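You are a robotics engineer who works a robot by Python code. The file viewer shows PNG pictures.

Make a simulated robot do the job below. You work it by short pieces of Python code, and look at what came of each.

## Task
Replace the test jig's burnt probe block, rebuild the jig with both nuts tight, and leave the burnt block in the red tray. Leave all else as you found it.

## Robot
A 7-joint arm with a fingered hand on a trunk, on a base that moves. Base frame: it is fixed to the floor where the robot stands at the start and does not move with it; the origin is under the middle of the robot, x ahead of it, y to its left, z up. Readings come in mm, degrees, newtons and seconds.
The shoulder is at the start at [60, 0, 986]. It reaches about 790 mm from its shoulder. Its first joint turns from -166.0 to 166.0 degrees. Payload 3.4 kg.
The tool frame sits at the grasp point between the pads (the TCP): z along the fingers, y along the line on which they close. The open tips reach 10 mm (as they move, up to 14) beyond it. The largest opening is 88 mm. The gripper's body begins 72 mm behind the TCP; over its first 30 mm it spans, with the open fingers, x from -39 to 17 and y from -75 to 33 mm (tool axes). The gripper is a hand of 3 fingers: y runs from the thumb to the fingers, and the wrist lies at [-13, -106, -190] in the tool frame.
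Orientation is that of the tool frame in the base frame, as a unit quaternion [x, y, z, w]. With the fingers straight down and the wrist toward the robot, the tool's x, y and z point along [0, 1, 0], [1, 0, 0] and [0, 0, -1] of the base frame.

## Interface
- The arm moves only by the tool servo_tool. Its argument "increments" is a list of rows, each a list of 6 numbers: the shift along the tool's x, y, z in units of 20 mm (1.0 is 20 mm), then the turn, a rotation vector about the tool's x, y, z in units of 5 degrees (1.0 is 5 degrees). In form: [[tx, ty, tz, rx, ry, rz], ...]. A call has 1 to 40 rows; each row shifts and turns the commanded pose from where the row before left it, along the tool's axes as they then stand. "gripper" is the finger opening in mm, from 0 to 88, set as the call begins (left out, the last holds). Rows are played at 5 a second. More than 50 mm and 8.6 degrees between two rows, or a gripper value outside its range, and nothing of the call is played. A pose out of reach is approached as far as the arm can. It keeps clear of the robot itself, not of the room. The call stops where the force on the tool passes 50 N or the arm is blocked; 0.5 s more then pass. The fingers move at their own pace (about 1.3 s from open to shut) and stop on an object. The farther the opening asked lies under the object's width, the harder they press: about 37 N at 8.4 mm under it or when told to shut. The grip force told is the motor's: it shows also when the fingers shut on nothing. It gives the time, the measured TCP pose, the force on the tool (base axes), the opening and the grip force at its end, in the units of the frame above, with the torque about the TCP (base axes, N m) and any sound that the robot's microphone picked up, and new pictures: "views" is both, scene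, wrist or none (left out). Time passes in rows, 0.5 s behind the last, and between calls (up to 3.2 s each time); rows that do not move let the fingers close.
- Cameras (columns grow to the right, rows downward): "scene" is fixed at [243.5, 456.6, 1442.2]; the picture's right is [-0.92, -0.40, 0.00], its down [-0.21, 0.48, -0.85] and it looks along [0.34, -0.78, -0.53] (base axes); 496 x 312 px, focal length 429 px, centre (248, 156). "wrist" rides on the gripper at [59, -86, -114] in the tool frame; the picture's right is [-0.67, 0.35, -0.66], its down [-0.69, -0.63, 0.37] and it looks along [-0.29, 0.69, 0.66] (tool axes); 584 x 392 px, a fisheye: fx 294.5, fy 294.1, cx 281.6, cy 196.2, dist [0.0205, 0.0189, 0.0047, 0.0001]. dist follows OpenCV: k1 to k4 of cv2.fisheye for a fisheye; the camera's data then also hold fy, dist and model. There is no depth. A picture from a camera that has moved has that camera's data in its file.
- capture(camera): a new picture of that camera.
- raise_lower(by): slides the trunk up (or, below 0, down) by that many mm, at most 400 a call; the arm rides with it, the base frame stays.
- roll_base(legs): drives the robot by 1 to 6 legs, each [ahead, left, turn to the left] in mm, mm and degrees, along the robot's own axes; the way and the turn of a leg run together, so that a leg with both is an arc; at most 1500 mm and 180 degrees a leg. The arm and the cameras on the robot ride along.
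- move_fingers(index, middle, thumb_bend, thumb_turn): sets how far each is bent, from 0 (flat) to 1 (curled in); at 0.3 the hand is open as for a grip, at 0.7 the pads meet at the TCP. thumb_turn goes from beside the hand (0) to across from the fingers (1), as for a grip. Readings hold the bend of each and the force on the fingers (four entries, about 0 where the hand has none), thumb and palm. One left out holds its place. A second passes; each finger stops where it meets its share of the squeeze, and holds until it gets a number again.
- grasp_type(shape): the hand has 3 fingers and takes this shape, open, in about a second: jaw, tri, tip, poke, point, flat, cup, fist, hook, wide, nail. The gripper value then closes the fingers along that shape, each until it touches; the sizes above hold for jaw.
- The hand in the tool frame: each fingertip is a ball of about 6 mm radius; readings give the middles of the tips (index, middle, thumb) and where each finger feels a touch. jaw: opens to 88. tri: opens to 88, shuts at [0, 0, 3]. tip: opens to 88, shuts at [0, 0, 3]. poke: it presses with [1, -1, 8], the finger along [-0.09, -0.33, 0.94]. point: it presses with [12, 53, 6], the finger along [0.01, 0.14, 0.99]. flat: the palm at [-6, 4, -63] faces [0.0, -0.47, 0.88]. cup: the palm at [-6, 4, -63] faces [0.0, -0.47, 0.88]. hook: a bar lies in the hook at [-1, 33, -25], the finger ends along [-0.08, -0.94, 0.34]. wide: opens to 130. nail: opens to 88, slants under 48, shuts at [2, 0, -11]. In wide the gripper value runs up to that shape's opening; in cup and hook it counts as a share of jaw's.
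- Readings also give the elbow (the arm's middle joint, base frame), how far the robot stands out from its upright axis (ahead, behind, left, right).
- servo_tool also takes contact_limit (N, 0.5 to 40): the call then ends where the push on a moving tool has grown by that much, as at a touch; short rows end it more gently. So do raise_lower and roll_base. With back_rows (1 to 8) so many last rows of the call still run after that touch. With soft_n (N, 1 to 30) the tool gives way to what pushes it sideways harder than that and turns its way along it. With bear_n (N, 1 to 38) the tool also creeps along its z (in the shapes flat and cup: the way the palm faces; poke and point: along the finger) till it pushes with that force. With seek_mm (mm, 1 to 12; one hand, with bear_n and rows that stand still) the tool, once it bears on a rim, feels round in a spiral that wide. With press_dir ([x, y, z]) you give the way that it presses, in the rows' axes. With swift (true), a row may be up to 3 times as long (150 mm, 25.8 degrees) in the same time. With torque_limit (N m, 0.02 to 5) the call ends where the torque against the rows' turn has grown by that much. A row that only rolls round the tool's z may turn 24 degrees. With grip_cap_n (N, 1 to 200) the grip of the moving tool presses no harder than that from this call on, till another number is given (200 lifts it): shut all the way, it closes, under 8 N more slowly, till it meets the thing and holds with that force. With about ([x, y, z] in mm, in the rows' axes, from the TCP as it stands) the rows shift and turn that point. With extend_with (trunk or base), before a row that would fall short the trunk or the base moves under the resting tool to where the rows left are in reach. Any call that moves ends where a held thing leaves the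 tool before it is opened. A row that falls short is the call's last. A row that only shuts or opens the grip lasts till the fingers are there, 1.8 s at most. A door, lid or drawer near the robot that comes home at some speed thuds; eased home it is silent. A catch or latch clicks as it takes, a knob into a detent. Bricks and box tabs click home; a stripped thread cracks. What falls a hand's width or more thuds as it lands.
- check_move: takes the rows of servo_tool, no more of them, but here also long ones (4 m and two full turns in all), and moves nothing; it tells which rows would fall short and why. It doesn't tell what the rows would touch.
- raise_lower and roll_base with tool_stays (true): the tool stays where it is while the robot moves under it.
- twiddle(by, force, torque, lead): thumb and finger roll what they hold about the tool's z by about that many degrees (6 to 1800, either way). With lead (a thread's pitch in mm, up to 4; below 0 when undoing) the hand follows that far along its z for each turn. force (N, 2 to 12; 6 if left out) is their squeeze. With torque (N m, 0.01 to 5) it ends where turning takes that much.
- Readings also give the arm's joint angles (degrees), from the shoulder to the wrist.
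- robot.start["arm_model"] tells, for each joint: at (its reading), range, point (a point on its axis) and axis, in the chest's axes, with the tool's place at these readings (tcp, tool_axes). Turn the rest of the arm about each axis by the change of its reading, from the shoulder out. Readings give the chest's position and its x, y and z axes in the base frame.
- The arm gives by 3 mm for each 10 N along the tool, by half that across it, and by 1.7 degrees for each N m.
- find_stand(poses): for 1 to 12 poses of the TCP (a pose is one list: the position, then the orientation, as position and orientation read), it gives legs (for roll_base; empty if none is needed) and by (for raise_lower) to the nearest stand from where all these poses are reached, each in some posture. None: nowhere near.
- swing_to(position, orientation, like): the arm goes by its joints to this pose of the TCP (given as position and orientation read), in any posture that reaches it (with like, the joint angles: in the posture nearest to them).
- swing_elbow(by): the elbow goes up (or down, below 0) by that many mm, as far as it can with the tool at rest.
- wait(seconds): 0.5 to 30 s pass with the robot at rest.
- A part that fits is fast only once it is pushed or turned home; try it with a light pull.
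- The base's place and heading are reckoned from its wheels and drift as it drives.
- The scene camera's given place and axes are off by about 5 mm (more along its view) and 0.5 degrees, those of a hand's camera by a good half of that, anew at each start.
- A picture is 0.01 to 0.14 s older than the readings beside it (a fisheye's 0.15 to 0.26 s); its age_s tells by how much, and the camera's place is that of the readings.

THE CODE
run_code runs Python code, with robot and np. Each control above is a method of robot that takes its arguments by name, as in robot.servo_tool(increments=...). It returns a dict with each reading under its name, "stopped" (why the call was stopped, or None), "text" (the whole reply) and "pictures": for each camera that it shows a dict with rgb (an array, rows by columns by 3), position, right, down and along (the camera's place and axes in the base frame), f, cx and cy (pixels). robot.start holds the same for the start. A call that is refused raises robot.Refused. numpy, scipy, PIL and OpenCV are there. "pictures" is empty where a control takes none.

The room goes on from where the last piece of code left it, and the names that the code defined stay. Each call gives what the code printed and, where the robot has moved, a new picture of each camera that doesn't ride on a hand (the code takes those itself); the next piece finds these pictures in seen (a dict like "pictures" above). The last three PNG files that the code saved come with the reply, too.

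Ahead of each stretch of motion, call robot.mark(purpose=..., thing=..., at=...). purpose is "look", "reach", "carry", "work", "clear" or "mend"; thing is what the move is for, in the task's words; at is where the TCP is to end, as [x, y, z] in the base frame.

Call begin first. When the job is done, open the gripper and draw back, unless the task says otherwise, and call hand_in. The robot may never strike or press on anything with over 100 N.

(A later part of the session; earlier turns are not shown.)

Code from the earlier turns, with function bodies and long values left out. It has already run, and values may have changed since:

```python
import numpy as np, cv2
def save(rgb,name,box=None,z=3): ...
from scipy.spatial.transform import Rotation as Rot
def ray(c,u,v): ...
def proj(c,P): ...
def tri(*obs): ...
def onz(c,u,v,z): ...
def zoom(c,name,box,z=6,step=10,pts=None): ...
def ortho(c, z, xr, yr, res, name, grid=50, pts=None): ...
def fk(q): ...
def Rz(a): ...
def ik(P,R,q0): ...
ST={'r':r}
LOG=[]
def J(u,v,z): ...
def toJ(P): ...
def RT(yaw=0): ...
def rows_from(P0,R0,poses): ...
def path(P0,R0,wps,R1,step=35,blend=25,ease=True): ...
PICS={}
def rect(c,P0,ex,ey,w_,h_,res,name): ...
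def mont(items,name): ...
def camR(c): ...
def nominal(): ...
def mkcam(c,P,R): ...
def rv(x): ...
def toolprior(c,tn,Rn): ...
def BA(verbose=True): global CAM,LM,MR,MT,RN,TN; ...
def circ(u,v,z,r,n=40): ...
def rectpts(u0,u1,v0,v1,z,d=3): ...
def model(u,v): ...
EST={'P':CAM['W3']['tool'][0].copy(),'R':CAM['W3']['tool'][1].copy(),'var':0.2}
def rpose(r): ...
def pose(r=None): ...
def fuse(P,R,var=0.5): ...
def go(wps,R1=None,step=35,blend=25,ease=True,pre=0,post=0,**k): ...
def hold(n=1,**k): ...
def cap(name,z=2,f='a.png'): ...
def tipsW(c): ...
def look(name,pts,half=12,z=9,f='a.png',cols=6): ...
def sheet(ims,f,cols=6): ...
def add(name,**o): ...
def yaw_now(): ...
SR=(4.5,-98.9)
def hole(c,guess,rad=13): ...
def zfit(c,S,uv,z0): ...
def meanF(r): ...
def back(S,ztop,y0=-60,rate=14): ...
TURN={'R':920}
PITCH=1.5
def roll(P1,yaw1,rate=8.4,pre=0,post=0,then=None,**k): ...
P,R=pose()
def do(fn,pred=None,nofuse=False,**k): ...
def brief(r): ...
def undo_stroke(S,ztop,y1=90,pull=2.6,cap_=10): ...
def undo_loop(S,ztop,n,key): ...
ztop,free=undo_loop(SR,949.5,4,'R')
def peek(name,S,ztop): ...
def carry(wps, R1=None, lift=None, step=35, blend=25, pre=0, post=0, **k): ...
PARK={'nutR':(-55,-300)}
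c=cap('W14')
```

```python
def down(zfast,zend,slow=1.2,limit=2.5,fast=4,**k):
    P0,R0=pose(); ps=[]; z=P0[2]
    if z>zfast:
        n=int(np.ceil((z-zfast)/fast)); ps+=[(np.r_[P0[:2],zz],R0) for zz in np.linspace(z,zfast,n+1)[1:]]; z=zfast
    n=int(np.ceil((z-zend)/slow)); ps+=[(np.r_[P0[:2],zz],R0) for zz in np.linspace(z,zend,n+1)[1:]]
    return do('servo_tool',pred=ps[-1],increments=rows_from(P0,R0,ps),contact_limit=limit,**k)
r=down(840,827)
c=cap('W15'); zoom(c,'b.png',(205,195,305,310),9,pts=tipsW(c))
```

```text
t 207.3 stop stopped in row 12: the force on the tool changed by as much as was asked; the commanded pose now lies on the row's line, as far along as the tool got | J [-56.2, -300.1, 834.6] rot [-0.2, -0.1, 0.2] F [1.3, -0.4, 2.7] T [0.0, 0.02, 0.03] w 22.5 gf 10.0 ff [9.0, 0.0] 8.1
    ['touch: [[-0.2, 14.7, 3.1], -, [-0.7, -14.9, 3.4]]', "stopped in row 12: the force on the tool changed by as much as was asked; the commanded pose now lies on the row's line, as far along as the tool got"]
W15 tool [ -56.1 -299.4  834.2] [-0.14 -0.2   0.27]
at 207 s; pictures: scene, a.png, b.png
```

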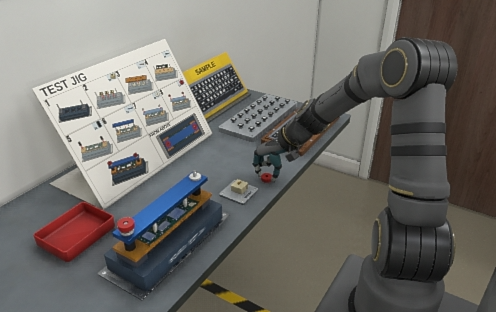

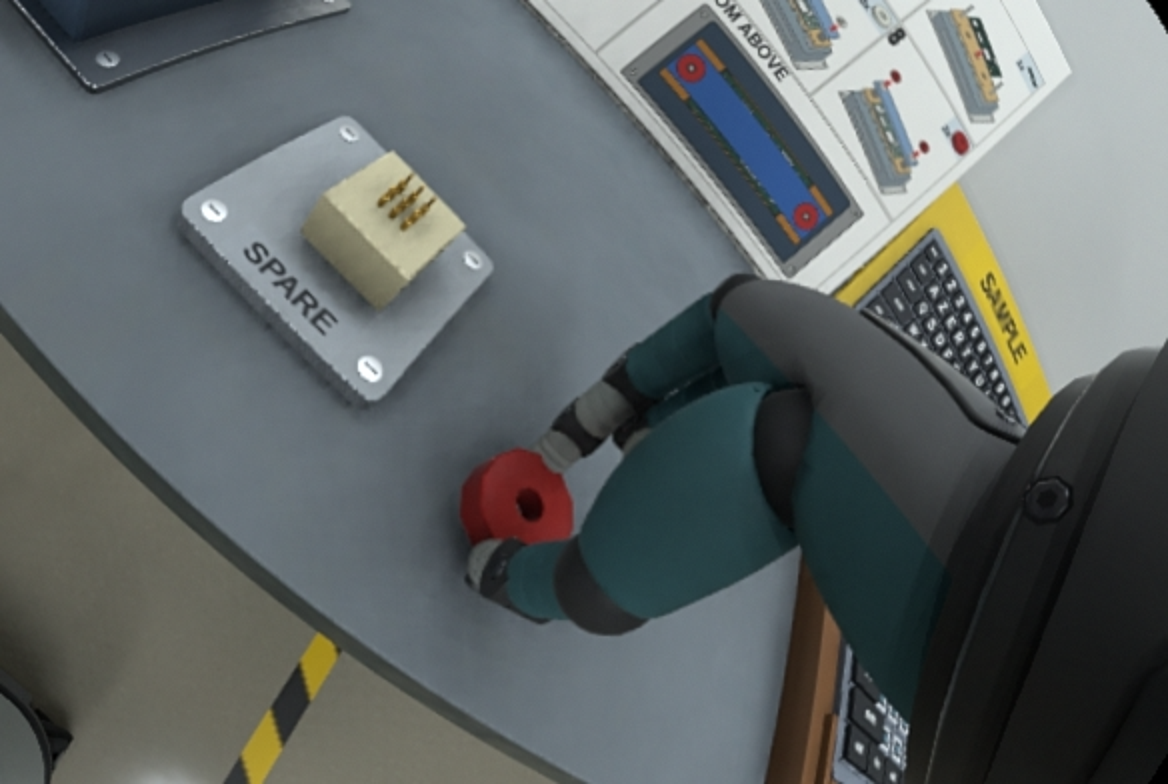

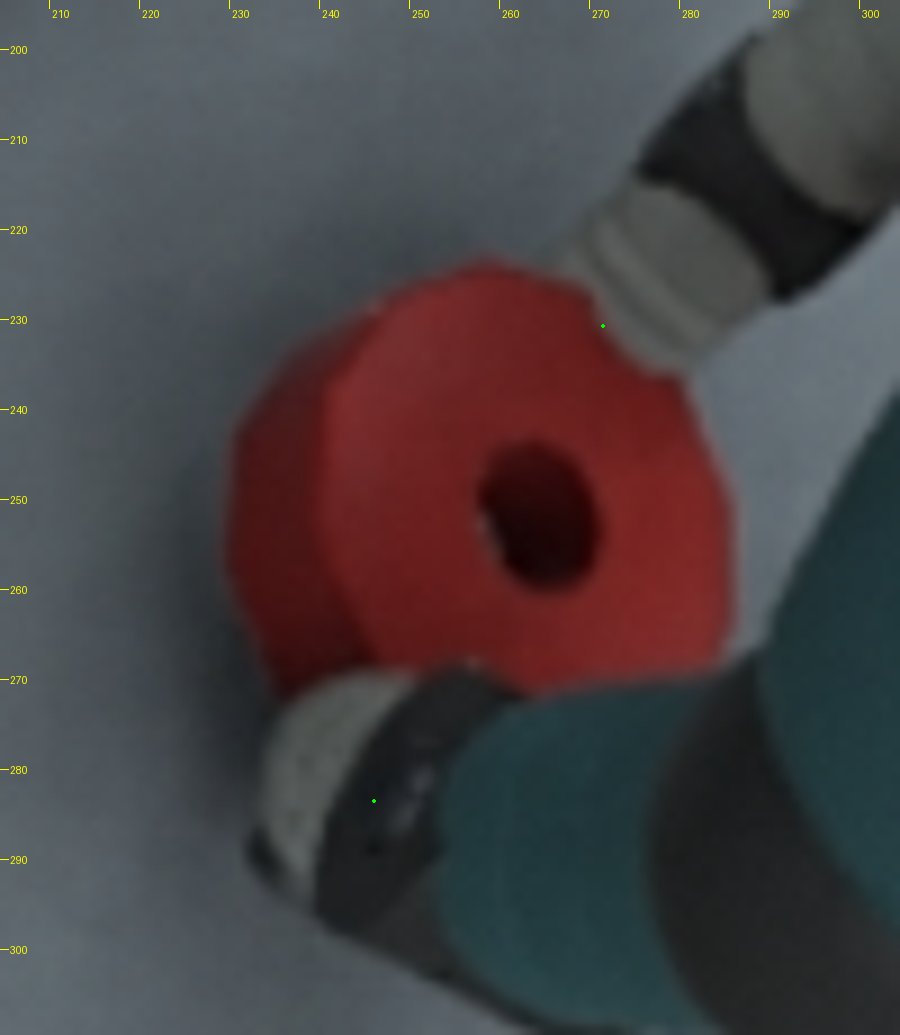

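```python
PARK['nutR']=toJ(pose()[0]); print(PARK)
robot.mark(purpose='reach',thing="test jig's right washer",at=J(4.5,-98.9,930).round(1).tolist())
r=carry([J(-50,-280,900),J(0,-130,975),J(4.5,-98.9,962)],lift=12,pre=2,gripper=44,step=35)
c=cap('W16'); zoom(c,'b.png',(190,205,290,310),10,pts=np.vstack([circ(*SR,925,12),circ(*SR,930,12),circ(*SR,943,3,12),tipsW(c)]))
zoom(c,'c.png',(190,205,290,310),10)
```

```text
{'nutR': array([ -56.1, -299.4,  834.2])}
t 211.9 stop None | J [7.4, -97.8, 962.3] rot [0.0, 0.0, -0.4] F [-1.0, -0.2, -0.5] T [0.01, -0.03, -0.01] w 43.8 gf 0.1 ff [0.0, 0.0] 0.0
W16 tool [  6.8 -98.3 962.4] [ 0.02 -0.03 -0.45]
at 212 s; pictures: scene, a.png, b.png, c.png
```

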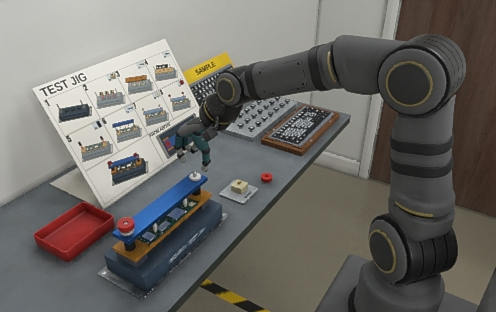

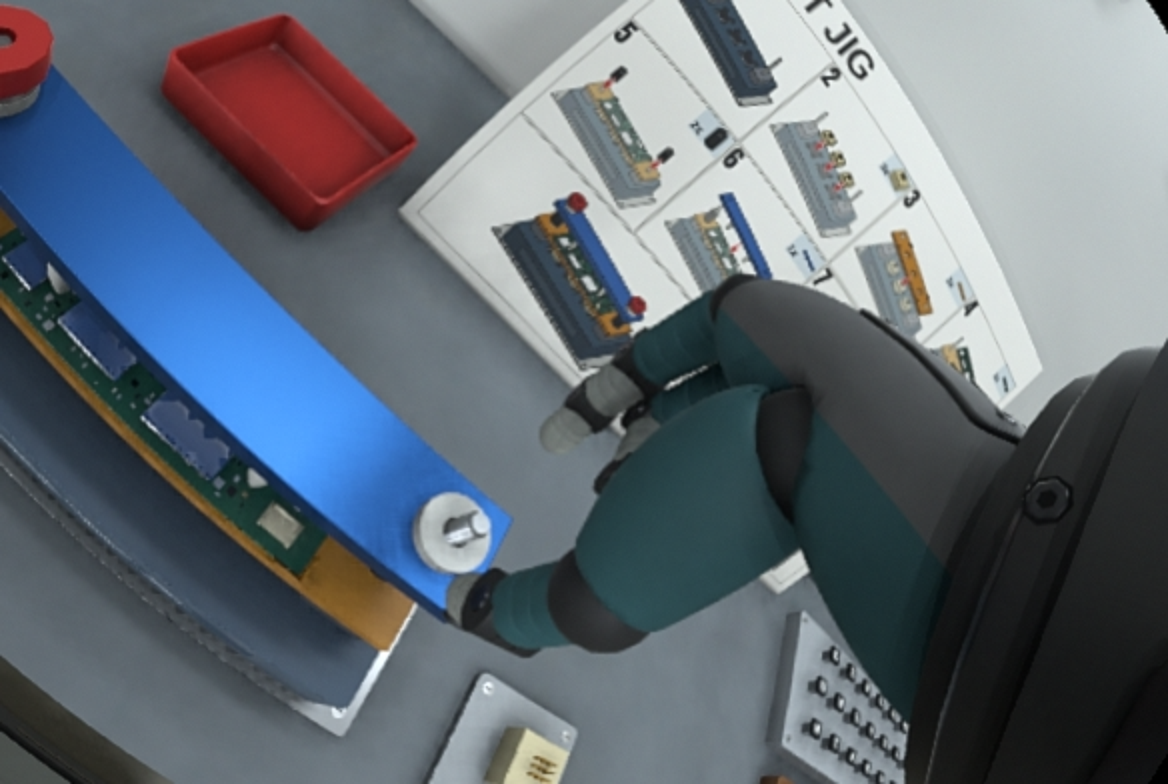

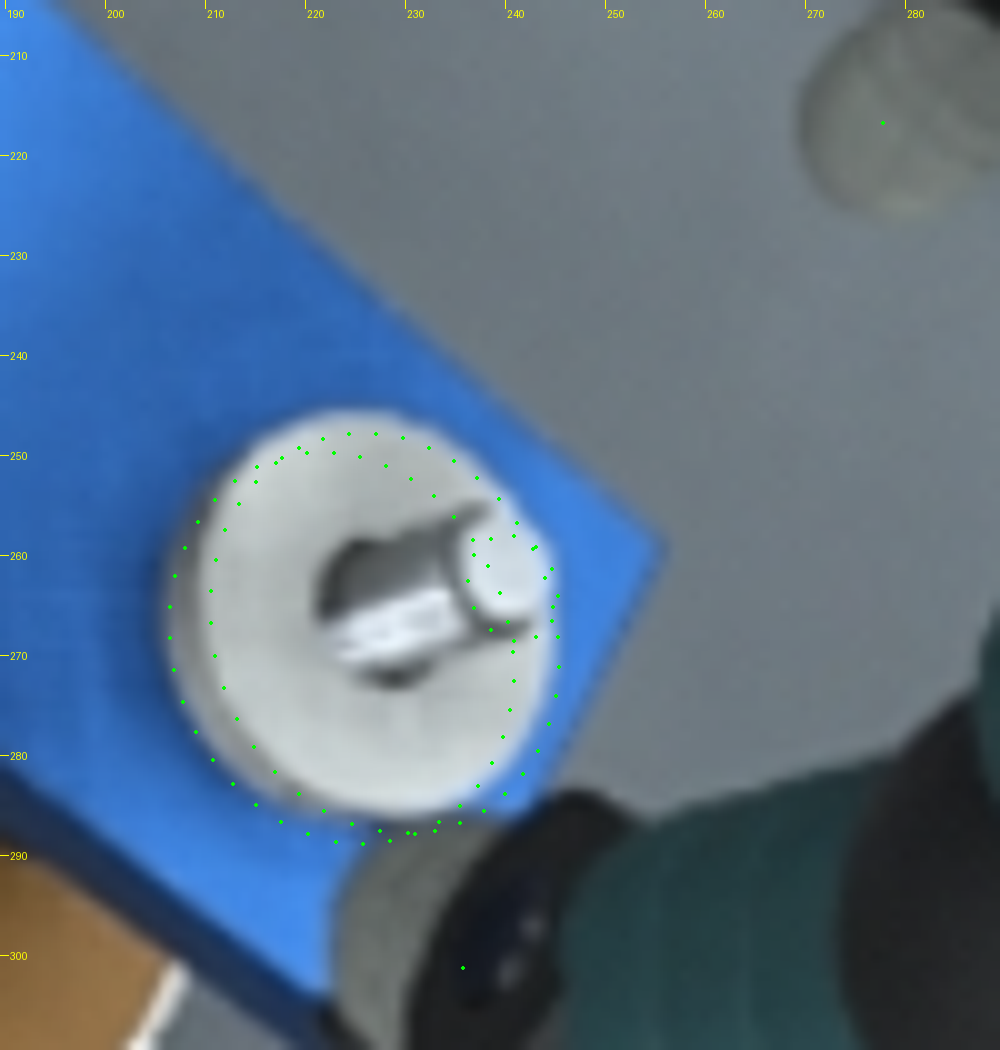

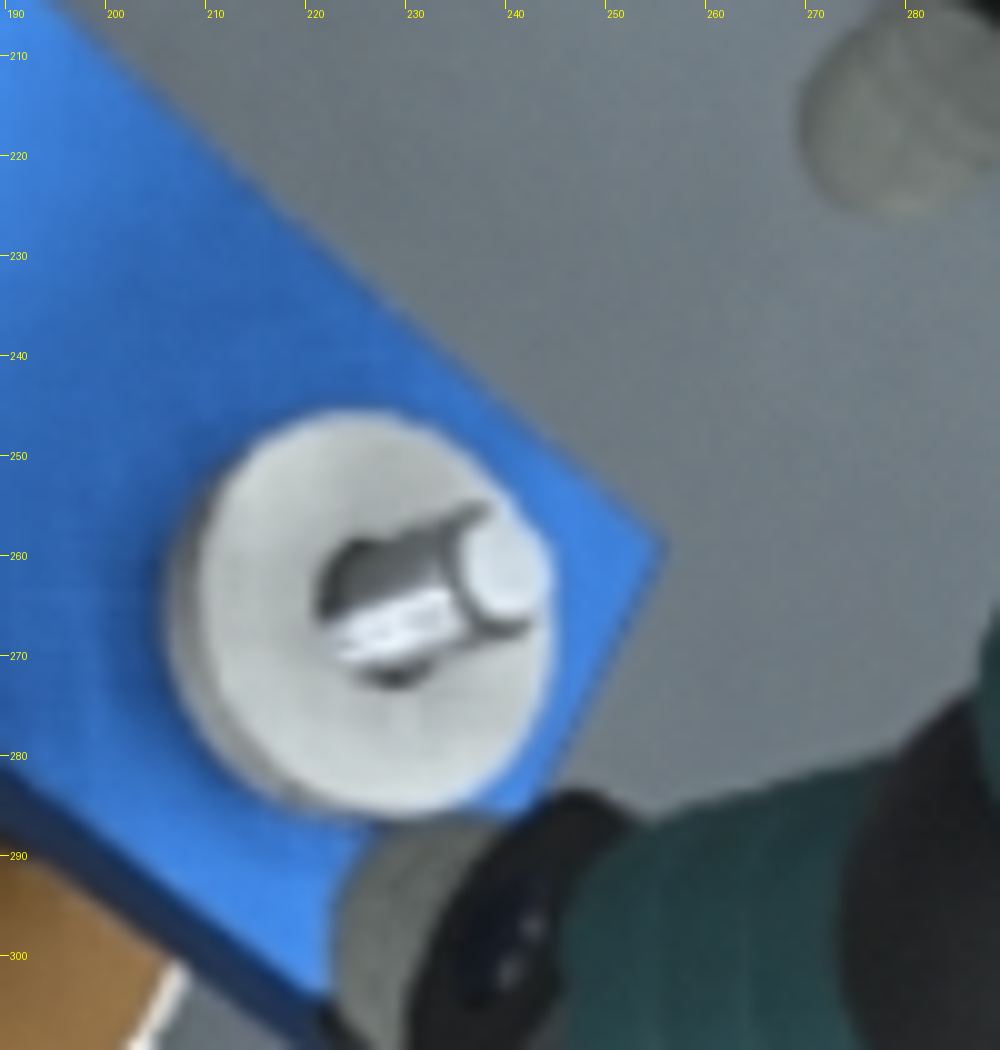

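```python
EST['rv']=0.01
def fuse(P,R,var=0.5):
    k=EST['var']/(EST['var']+var)
    if np.linalg.norm(P-EST['P'])>3.5: k=1
    d=Rot.from_matrix(R@EST['R'].T).as_rotvec(); kr=EST['rv']/(EST['rv']+0.03)
    if np.degrees(np.linalg.norm(d))>0.9: kr=1
    EST['P']=EST['P']+k*(P-EST['P']); EST['R']=Rot.from_rotvec(kr*d).as_matrix()@EST['R']; EST['var']=var if k==1 else EST['var']*(1-k)
    EST['rv']=0.03 if kr==1 else EST['rv']*(1-kr)
def do(fn,pred=None,nofuse=False,**k):
    P0=EST['P'].copy()
    r=getattr(robot,fn)(**k); ST['r']=r; LOG.append((fn,k,{a:b for a,b in r.items() if a!='pictures'})); EST['rv']+=0.001
    if pred is not None and not r['stopped'] and 'bear_n' not in k and 'soft_n' not in k:
        EST['P'],EST['R']=pred[0].copy(),pred[1].copy(); EST['var']+=0.05+(np.linalg.norm(pred[0]-P0)/250)**2
    elif fn in('grasp_type','wait','move_fingers'): EST['var']+=0.02
    elif pred is not None and 'soft_n' not in k and 'seek_mm' not in k and np.linalg.norm((pred[0]-P0)[:2])<0.5 and abs(Rot.from_matrix(pred[1]@EST['R'].T).magnitude())<0.01:
        EST['P'][2]=r['position'][2]; EST['var']+=0.15; nofuse=False
    else: EST['var']=100; EST['rv']+=0.03; nofuse=False
    if not nofuse: fuse(*rpose(r))
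    brief(r); return r
c2=robot.capture(camera='wrist')['pictures']['wrist']; print(c2['position'],PICS['W16']['position'],np.abs(c2['rgb'].astype(float)-PICS['W16']['rgb']).mean())
r=do('grasp_type',shape='nail'); print(r['fingertips'])
r=go([J(4.7,-98.7,945)],gripper=34,step=8,pre=2,post=1); print(r['fingertips'],r['bend'])
c=cap('W17'); zoom(c,'b.png',(205,195,305,310),9,pts=np.vstack([circ(*SR,925,12),circ(*SR,930,12),circ(*SR,943,3,12),tipsW(c)]))
```

```text
[ 572.2 -111.9 1076.7] [ 572.2 -111.9 1076.7] 0.8098936492405181
t 212.8 stop None | J [7.4, -97.8, 962.1] rot [0.2, -0.0, -0.4] F [-0.4, 0.2, 0.3] T [-0.01, 0.0, 0.05] w 82.9 gf 0.0 ff [0.0, 0.0] 0.0
[[-0.2, 48.8, 1.7], [-6.4, -3.5, -39.9], [0.8, -49.3, 1.2]]
t 215.9 stop None | J [4.5, -97.9, 944.5] rot [0.0, 0.0, 0.1] F [0.3, 0.1, 0.4] T [0.03, 0.0, 0.0] w 33.3 gf 0.0 ff [0.1, 0.1] 0.0
[[1.1, 21.5, -11.4], [-6.2, -3.1, -39.5], [0.6, -23.0, -11.6]] [0.64, 0.93, 0.44, 1.0]
W17 tool [  4.6 -98.6 944.5] [ 0.01 -0.    0.05]
at 216 s; pictures: scene, a.png, b.png
```

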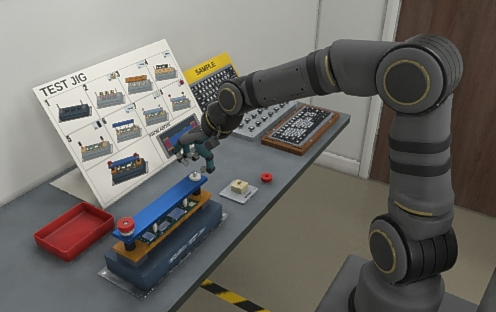

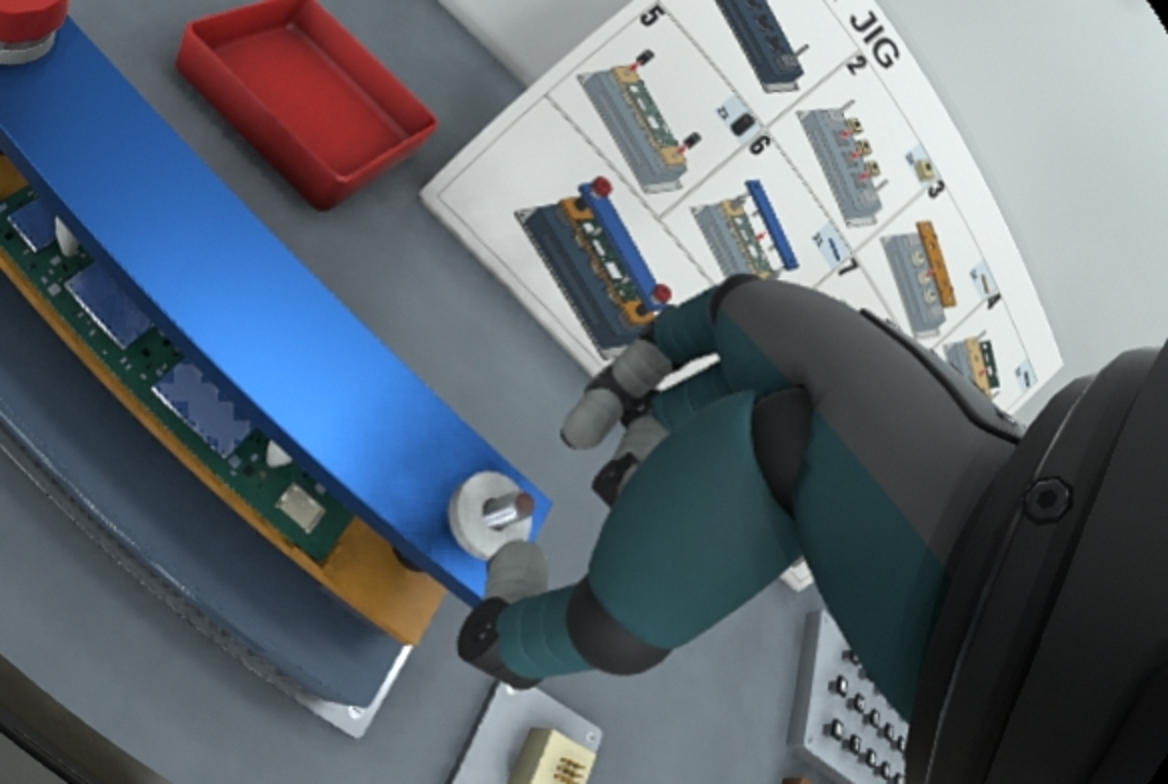

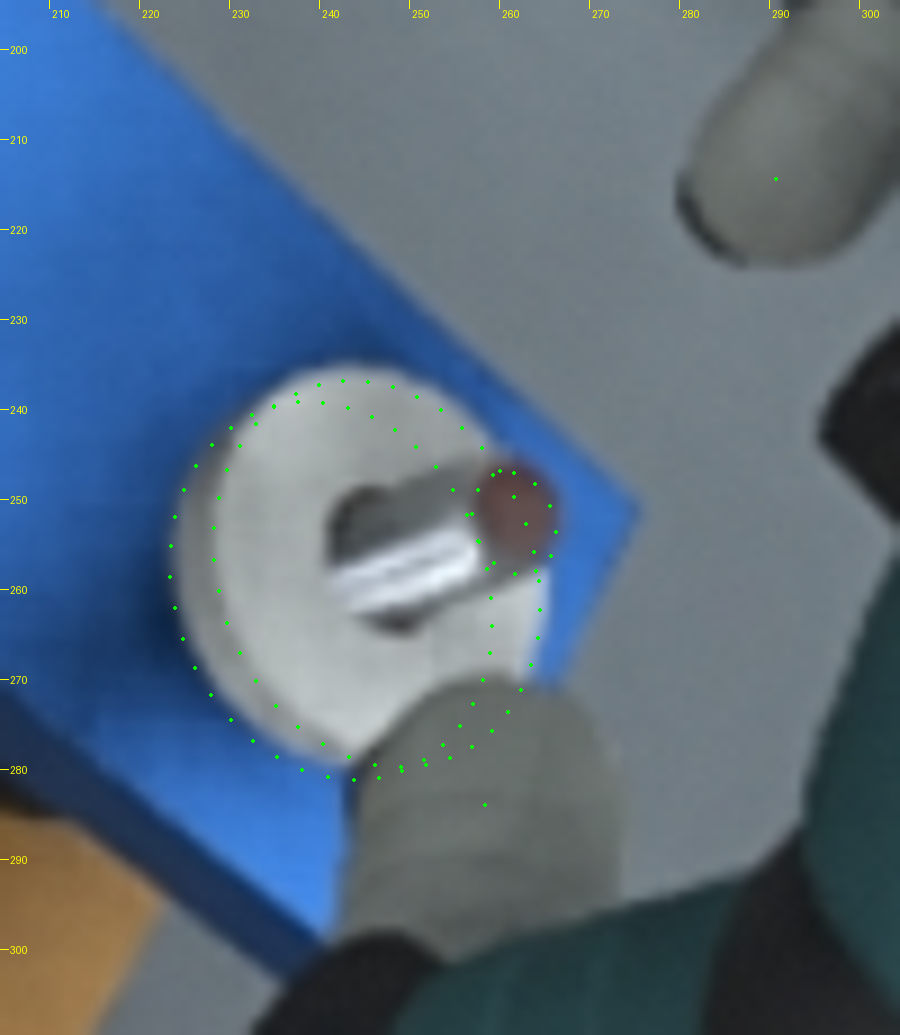

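```python
print(toJ(onz(c,245.8,257,930)),toJ(onz(c,275.7,251,925)),toJ(onz(c,261.8,251.3,943)))
wu,wv,_=toJ(onz(c,245.8,257,930))
r=go([J(wu,wv-1,934),J(wu,wv-1,925)],gripper=31,step=7)
r=down(923,915,limit=2.5)
print(r['fingertips'])
c=cap('W18'); zoom(c,'b.png',(225,185,325,300),9,pts=np.vstack([circ(wu,wv,930,12),tipsW(c)]))
```

```text
[  4.4 -97.9 930. ] [  25.2 -115.6  925. ] [  5.1 -98.6 943. ]
t 217.1 stop None | J [3.8, -99.4, 925.4] rot [0.0, 0.0, 0.1] F [0.0, -0.1, 0.3] T [0.0, 0.01, -0.02] w 31.5 gf 0.0 ff [0.0, 0.0] 0.0
t 218.9 stop stopped in row 6: the force on the tool changed by as much as was asked; the commanded pose now lies on the row's line, as far along as the tool got | J [3.5, -99.3, 920.3] rot [0.1, -0.1, 0.1] F [0.1, 0.1, 2.1] T [-0.02, -0.03, 0.0] w 31.0 gf 0.0 ff [1.8, 0.0] 0.0
    ['touch: [[4.0, 19.5, -3.5], -, -]', "stopped in row 6: the force on the tool changed by as much as was asked; the commanded pose now lies on the row's line, as far along as the tool got"]
[[0.5, 21.2, -11.0], [-6.2, -3.1, -39.5], [0.6, -21.9, -12.3]]
W18 tool [  3.8 -99.2 920.5] [ 0.01 -0.02  0.06]
at 219 s; pictures: scene, a.png, b.png
```

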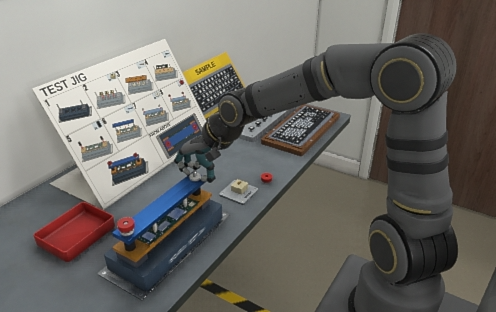

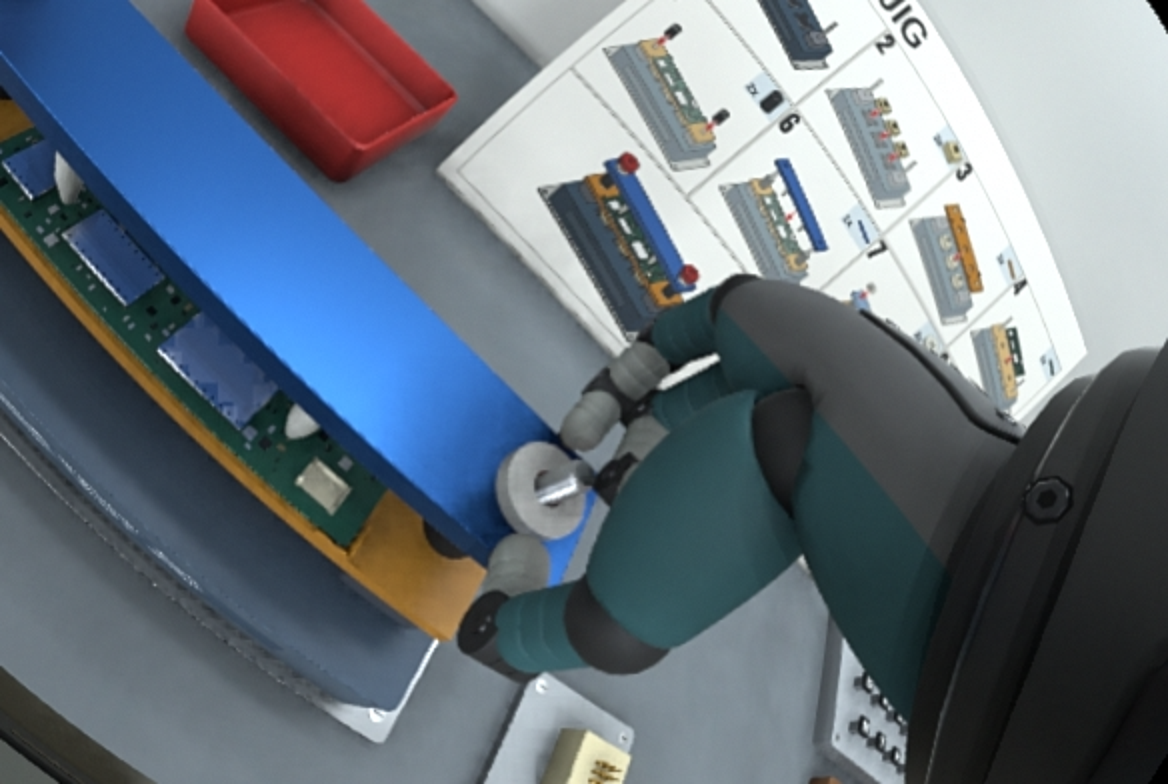

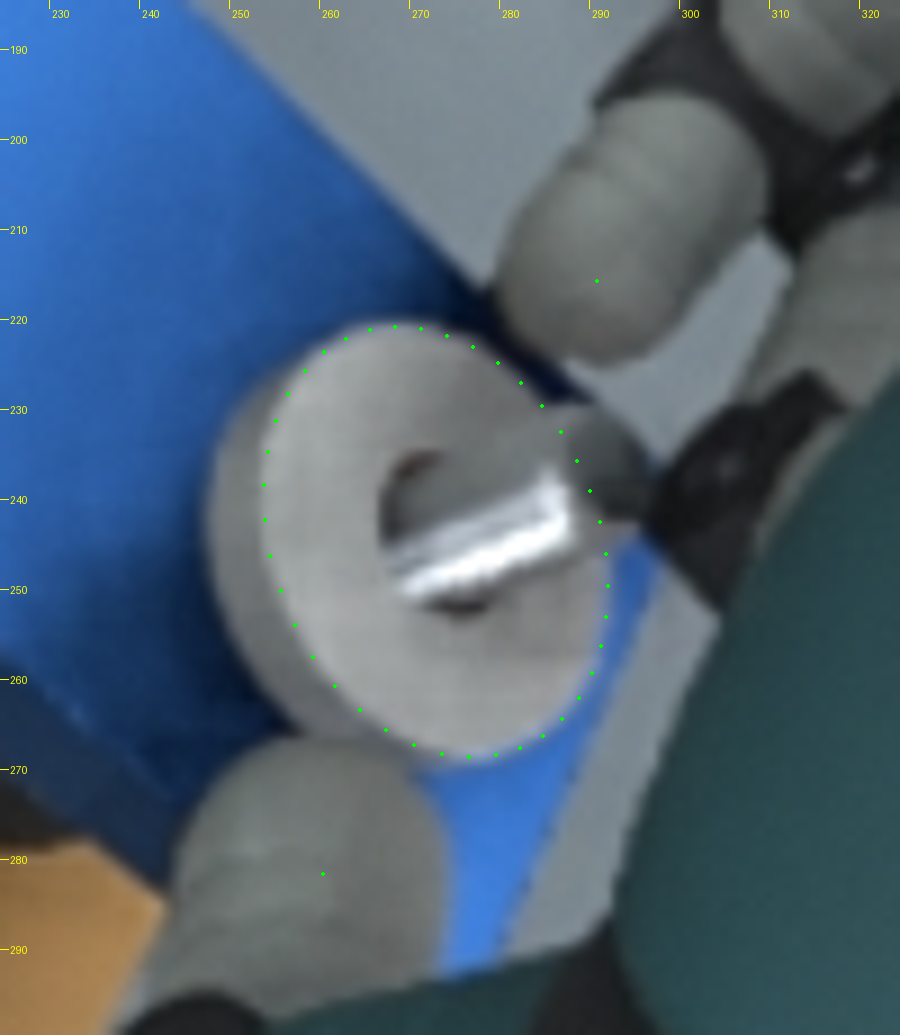

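```python
r=hold(1,gripper=0,grip_cap_n=5,bear_n=3)
print(r['fingertips'])
c=cap('W19'); zoom(c,'b.png',(225,185,325,300),9,pts=np.vstack([circ(wu,wv,930,12),tipsW(c)]))
```

```text
t 220.5 stop None | J [3.4, -99.0, 920.0] rot [0.1, -0.1, 0.1] F [3.3, 0.3, 3.9] T [0.0, 0.01, 0.02] w 20.0 gf 5.5 ff [7.6, 0.0] 4.6
    ['touch: [[2.5, 12.8, -7.6], -, [0.7, -12.2, -9.5]]']
[[2.0, 15.6, -11.5], [-6.3, -3.7, -45.5], [2.2, -16.1, -12.1]]
W19 tool [  3.5 -99.1 920.2] [ 0.02 -0.03  0.08]
at 221 s; pictures: scene, a.png, b.png
```

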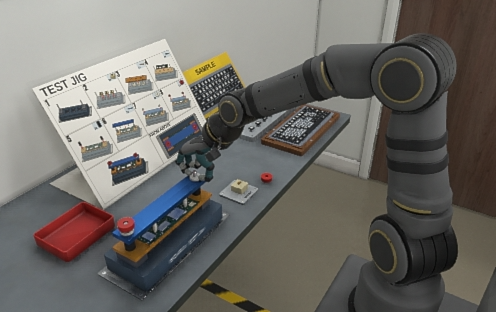

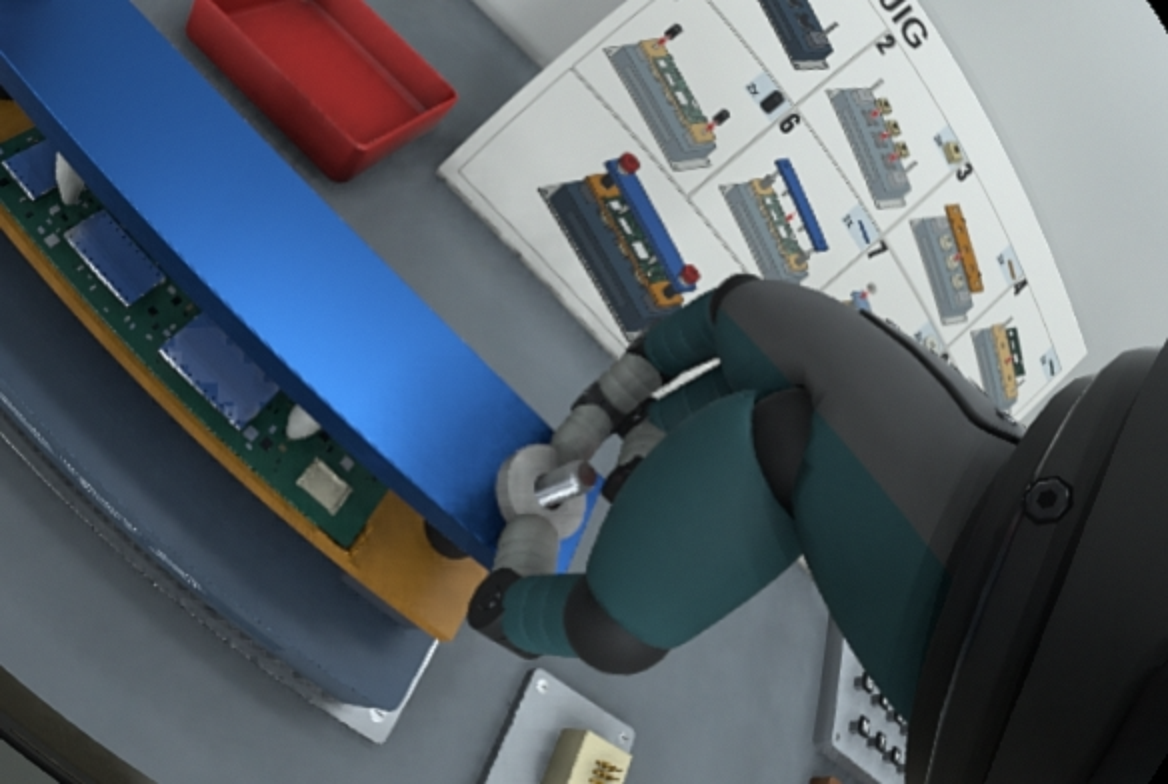

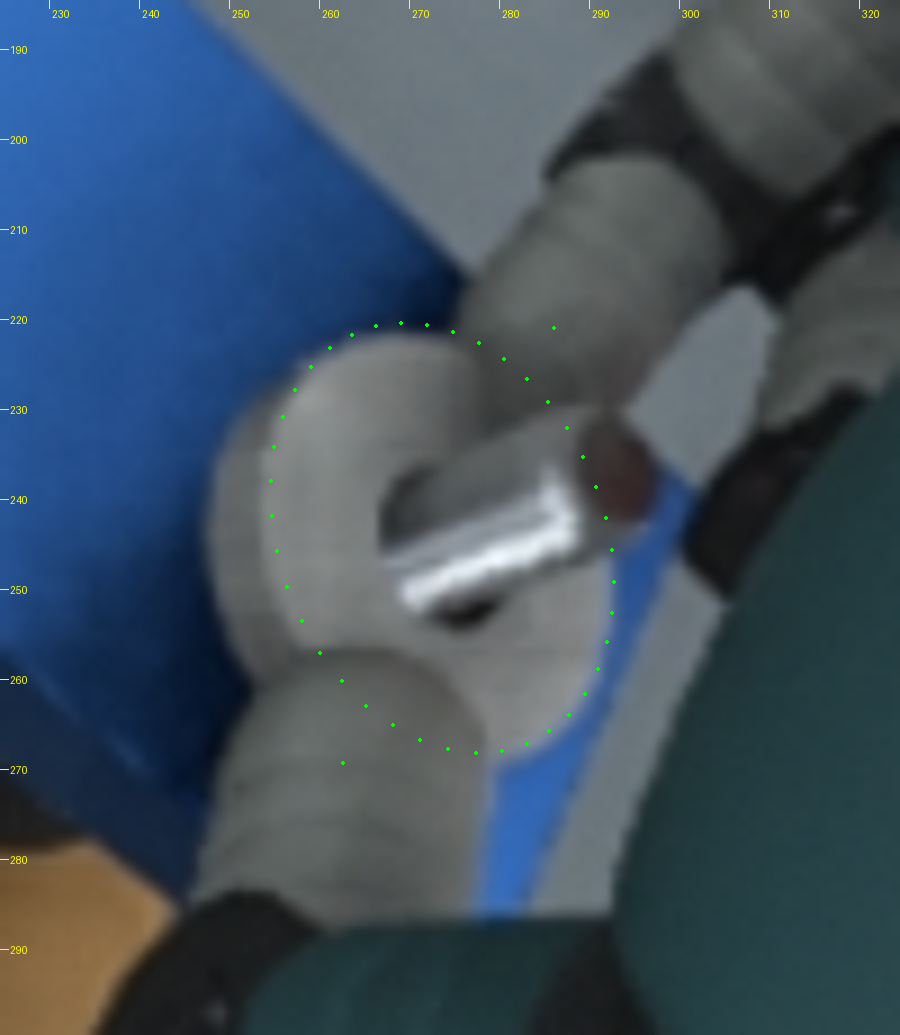

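```python
robot.mark(purpose='carry',thing="test jig's right washer",at=J(-55,-350,817).round(1).tolist())
P,R=pose(); u,v,z=toJ(P)
r=go([J(u+0.8,v,z+3),J(u+0.8,v,z+28)],step=7,blend=2)
print(r['fingertips'])
c=cap('W20'); zoom(c,'b.png',(225,185,325,300),9,pts=np.vstack([tipsW(c)]))
```

```text
t 222.4 stop None | J [5.0, -100.6, 946.5] rot [0.0, 0.0, 0.1] F [-0.3, 0.0, 0.0] T [0.02, 0.01, 0.03] w 19.1 gf 3.0 ff [2.2, 0.0] 2.2
    ['touch: [[3.3, 10.6, -5.0], -, [2.2, -13.4, -5.1]]']
[[1.8, 14.1, -10.1], [-7.1, -3.2, -45.7], [1.1, -17.4, -11.6]]
W20 tool [  4.4 -99.6 947.4] [-0.   -0.    0.03]
at 222 s; pictures: scene, a.png, b.png
```

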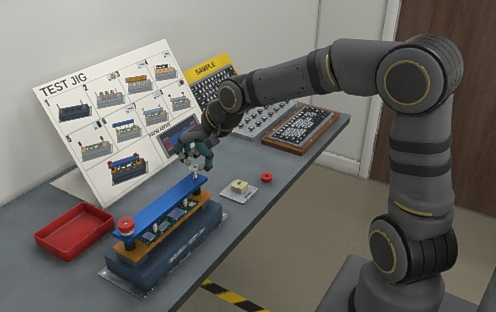

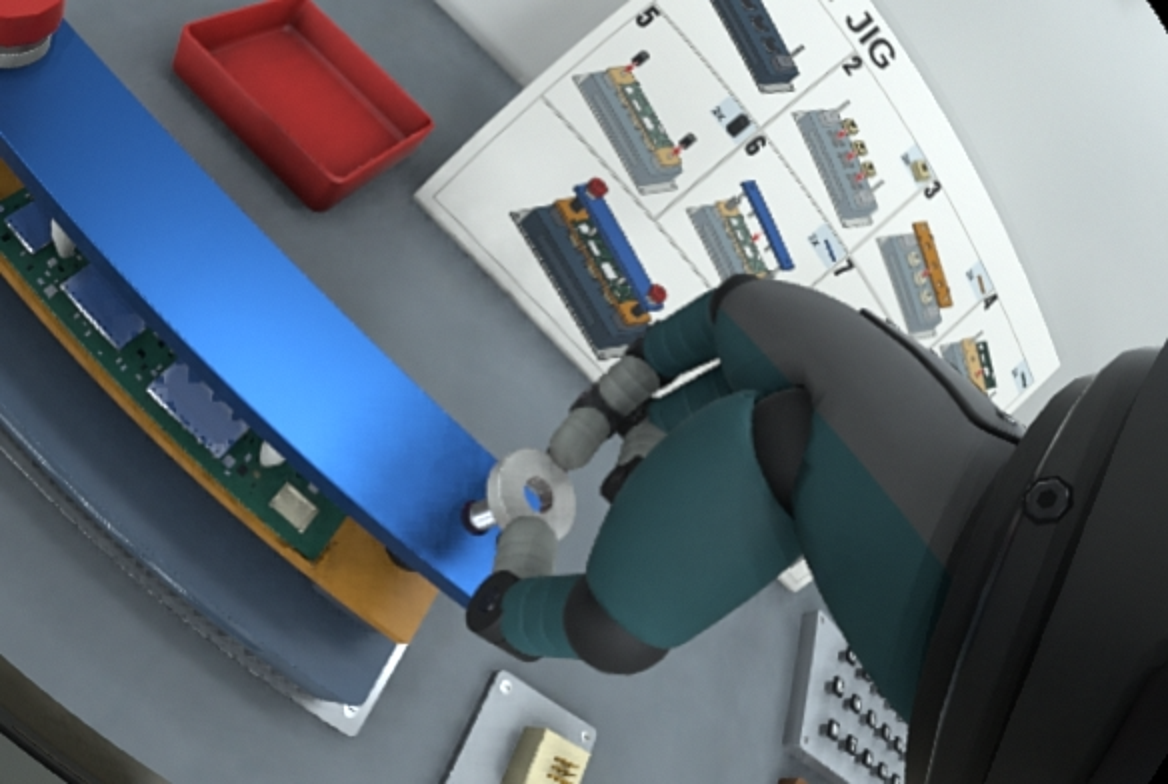

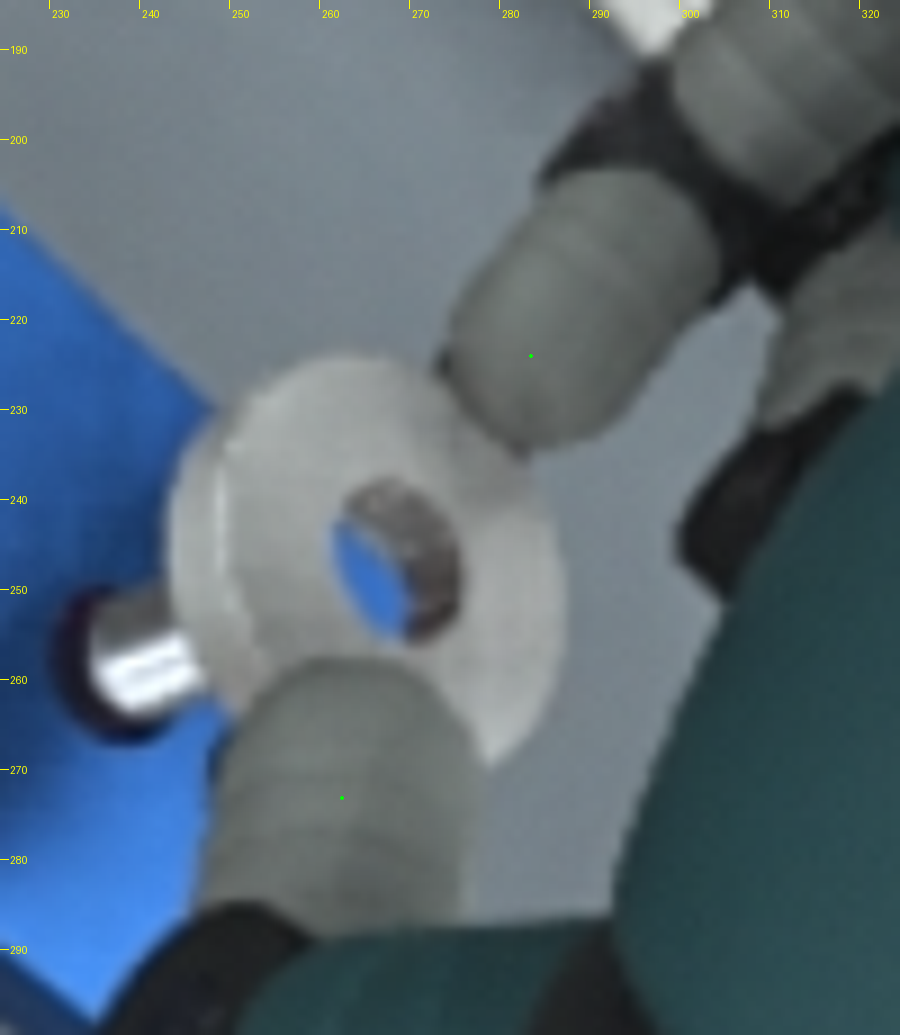

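```python
def toolcam(c): return mkcam(c,MT,MR)
def ontool(c,u,v,z): return onz(toolcam(c),u,v,z)
for z in (-4,-5,-6,-7): print(z,ontool(c,268.3,246.8,z))
r=do('wait',seconds=1.0)
c=cap('W21'); print(r['fingertips'])
def tcirc(c,x,y,z,r,n=40): return np.array([c['tool'][0]+c['tool'][1]@np.array([x+r*np.cos(a),y+r*np.sin(a),z]) for a in np.linspace(0,2*np.pi,n,endpoint=False)])
x,y,z=ontool(c,268.3,246.8,-6)
zoom(c,'b.png',(225,185,325,300),9,pts=np.vstack([tcirc(c,x,y,z,12),tcirc(c,x,y,z+5,12),tcirc(c,x,y,z,4.5,16)]))
```

```text
-4 [ 0.6  1.4 -4. ]
-5 [ 1.1  0.7 -5. ]
-6 [ 1.6 -0.1 -6. ]
-7 [ 2.1 -0.8 -7. ]
t 223.4 stop None | J [5.2, -100.8, 946.4] rot [0.0, 0.0, 0.1] F [0.0, 0.2, -1.3] T [-0.02, 0.01, -0.02] w 19.1 gf 3.1 ff [2.2, 0.0] 2.2
    ['mean force: [0.13, -0.37, -0.14]', 'touch: [[2.8, 10.7, -5.0], -, [2.0, -13.2, -6.1]]']
W21 tool [  4.5 -99.9 947. ] [0.   0.   0.05]
[[1.8, 14.1, -10.1], [-7.1, -3.2, -45.7], [1.1, -17.4, -11.6]]
at 223 s; pictures: scene, a.png, b.png
```

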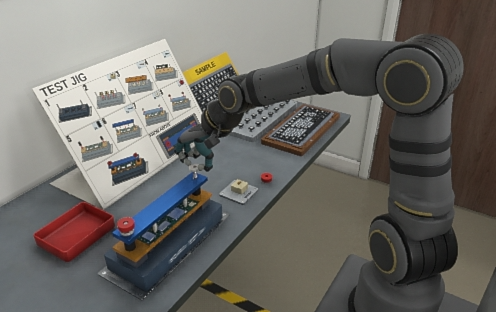

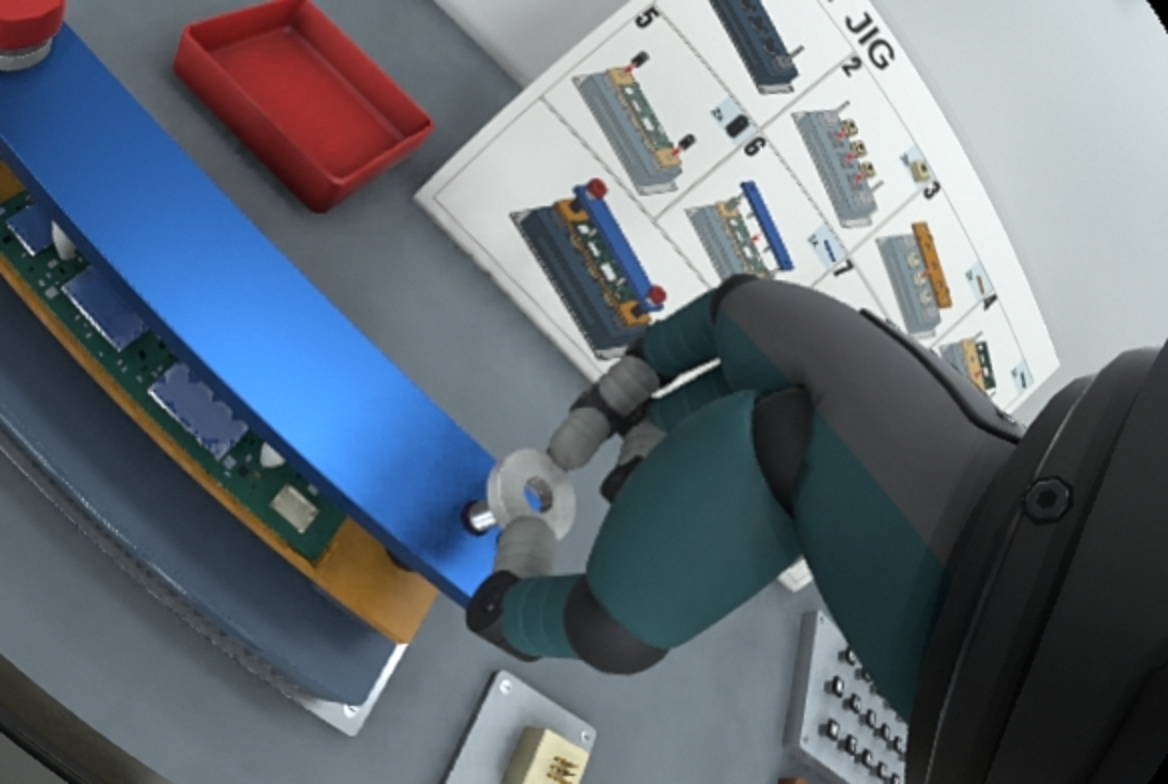

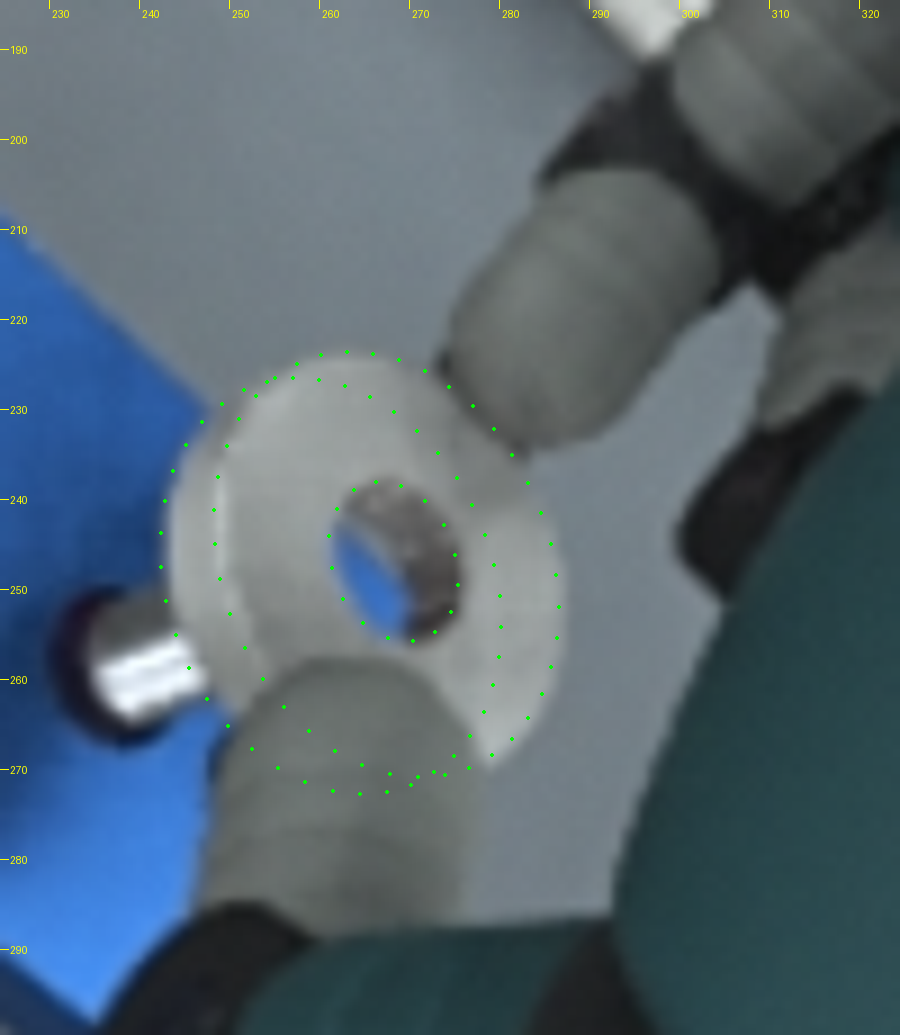

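```python
r=carry([J(0,-125,965),J(-55,-350,880),J(-55,-350,828)],lift=6,step=28)
r=down(822,812,limit=2)
c=cap('W22'); zoom(c,'b.png',(225,185,325,300),9,pts=np.vstack([tipsW(c)]))
```

```text
t 225.2 stop stopped in row 7: the held thing left the tool; the commanded pose is now the measured one | J [-5.9, -152.6, 953.1] rot [0.0, 0.0, 0.1] F [0.6, 0.4, 0.1] T [-0.07, -0.01, -0.04] w 9.0 gf 0.1 ff [0.0, 0.0] 0.1
    ['stopped in row 7: the held thing left the tool; the commanded pose is now the measured one']
Traceback (most recent call last):
  File "code36", line 3, in <module>
    r=down(822,812,limit=2)
  File "code29", line 7, in down
    return do('servo_tool',pred=ps[-1],increments=rows_from(P0,R0,ps),contact_limit=limit,**k)
  File "code31", line 12, in do
    r=getattr(robot,fn)(**k); ST['r']=r; LOG.append((fn,k,{a:b for a,b in r.items() if a!='pictures'})); EST['rv']+=0.001
Refused: the rows must be a list of 1 to 40 entries
at 225 s; pictures: scene
```

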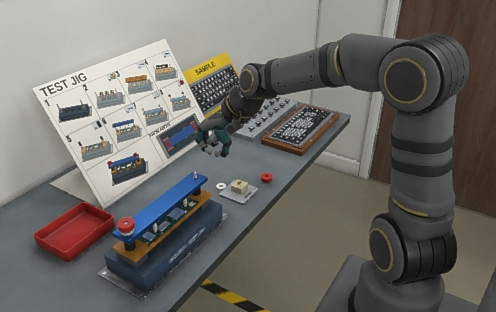

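```python
c=cap('W22')
S1=robot.capture(camera='scene')['pictures']['scene']; S1c=dict(CAM['S0'],rgb=S1['rgb'])
zoom(S1c,'b.png',(180,155,290,225),10)
print(toJ(onz(S1c,220.3,185.5,825)))
print(LOG[-1][2]['text'])
```

```text
W22 tool [  -5.8 -152.4  953.9] [-0.01 -0.04  0.11]
[  25.  -216.9  825. ]
t: 225.2
position: [627.6, -233.6, 953.1]
orientation: [0.757, 0.654, 0.0, 0.0]
wrist_force: [0.6, 0.4, 0.1]
wrist_torque: [-0.07, -0.01, -0.04]
grip_width: 9.0
grasp_force: 0.1
shape: nail
bend: [0.74, 0.93, 0.5, 1.0]
finger forces: [0.0, 0.0, 0.1, 0.0, 0.1, 0.1]
fingertips: [[4.2, 9.0, -9.7], [-7.3, -4.0, -40.4], [2.2, -12.0, -11.3]]
joint angles: [42.8, 2.8, 27.3, 112.6, 16.8, 30.2, -28.0]
elbow: [251.2, -110.9, 1242.8]
joints allow a turn about the tool's z of: [0.0, -130.0]
trunk travel left (down, up): [-460.0, 130.0]
robot x, y, heading: [151.6, -80.6, -8.6]
stands out: [538.0, 276.0, 273.0, 266.0]
chest position: [151.8, -79.7, 985.8]
chest axes: [[0.9886, -0.1503, 0.0004], [0.1503, 0.9886, -0.001], [-0.0003, 0.001, 1.0]]
stopped in row 7: the held thing left the tool; the commanded pose is now the measured one
at 225 s; pictures: a.png, b.png
```

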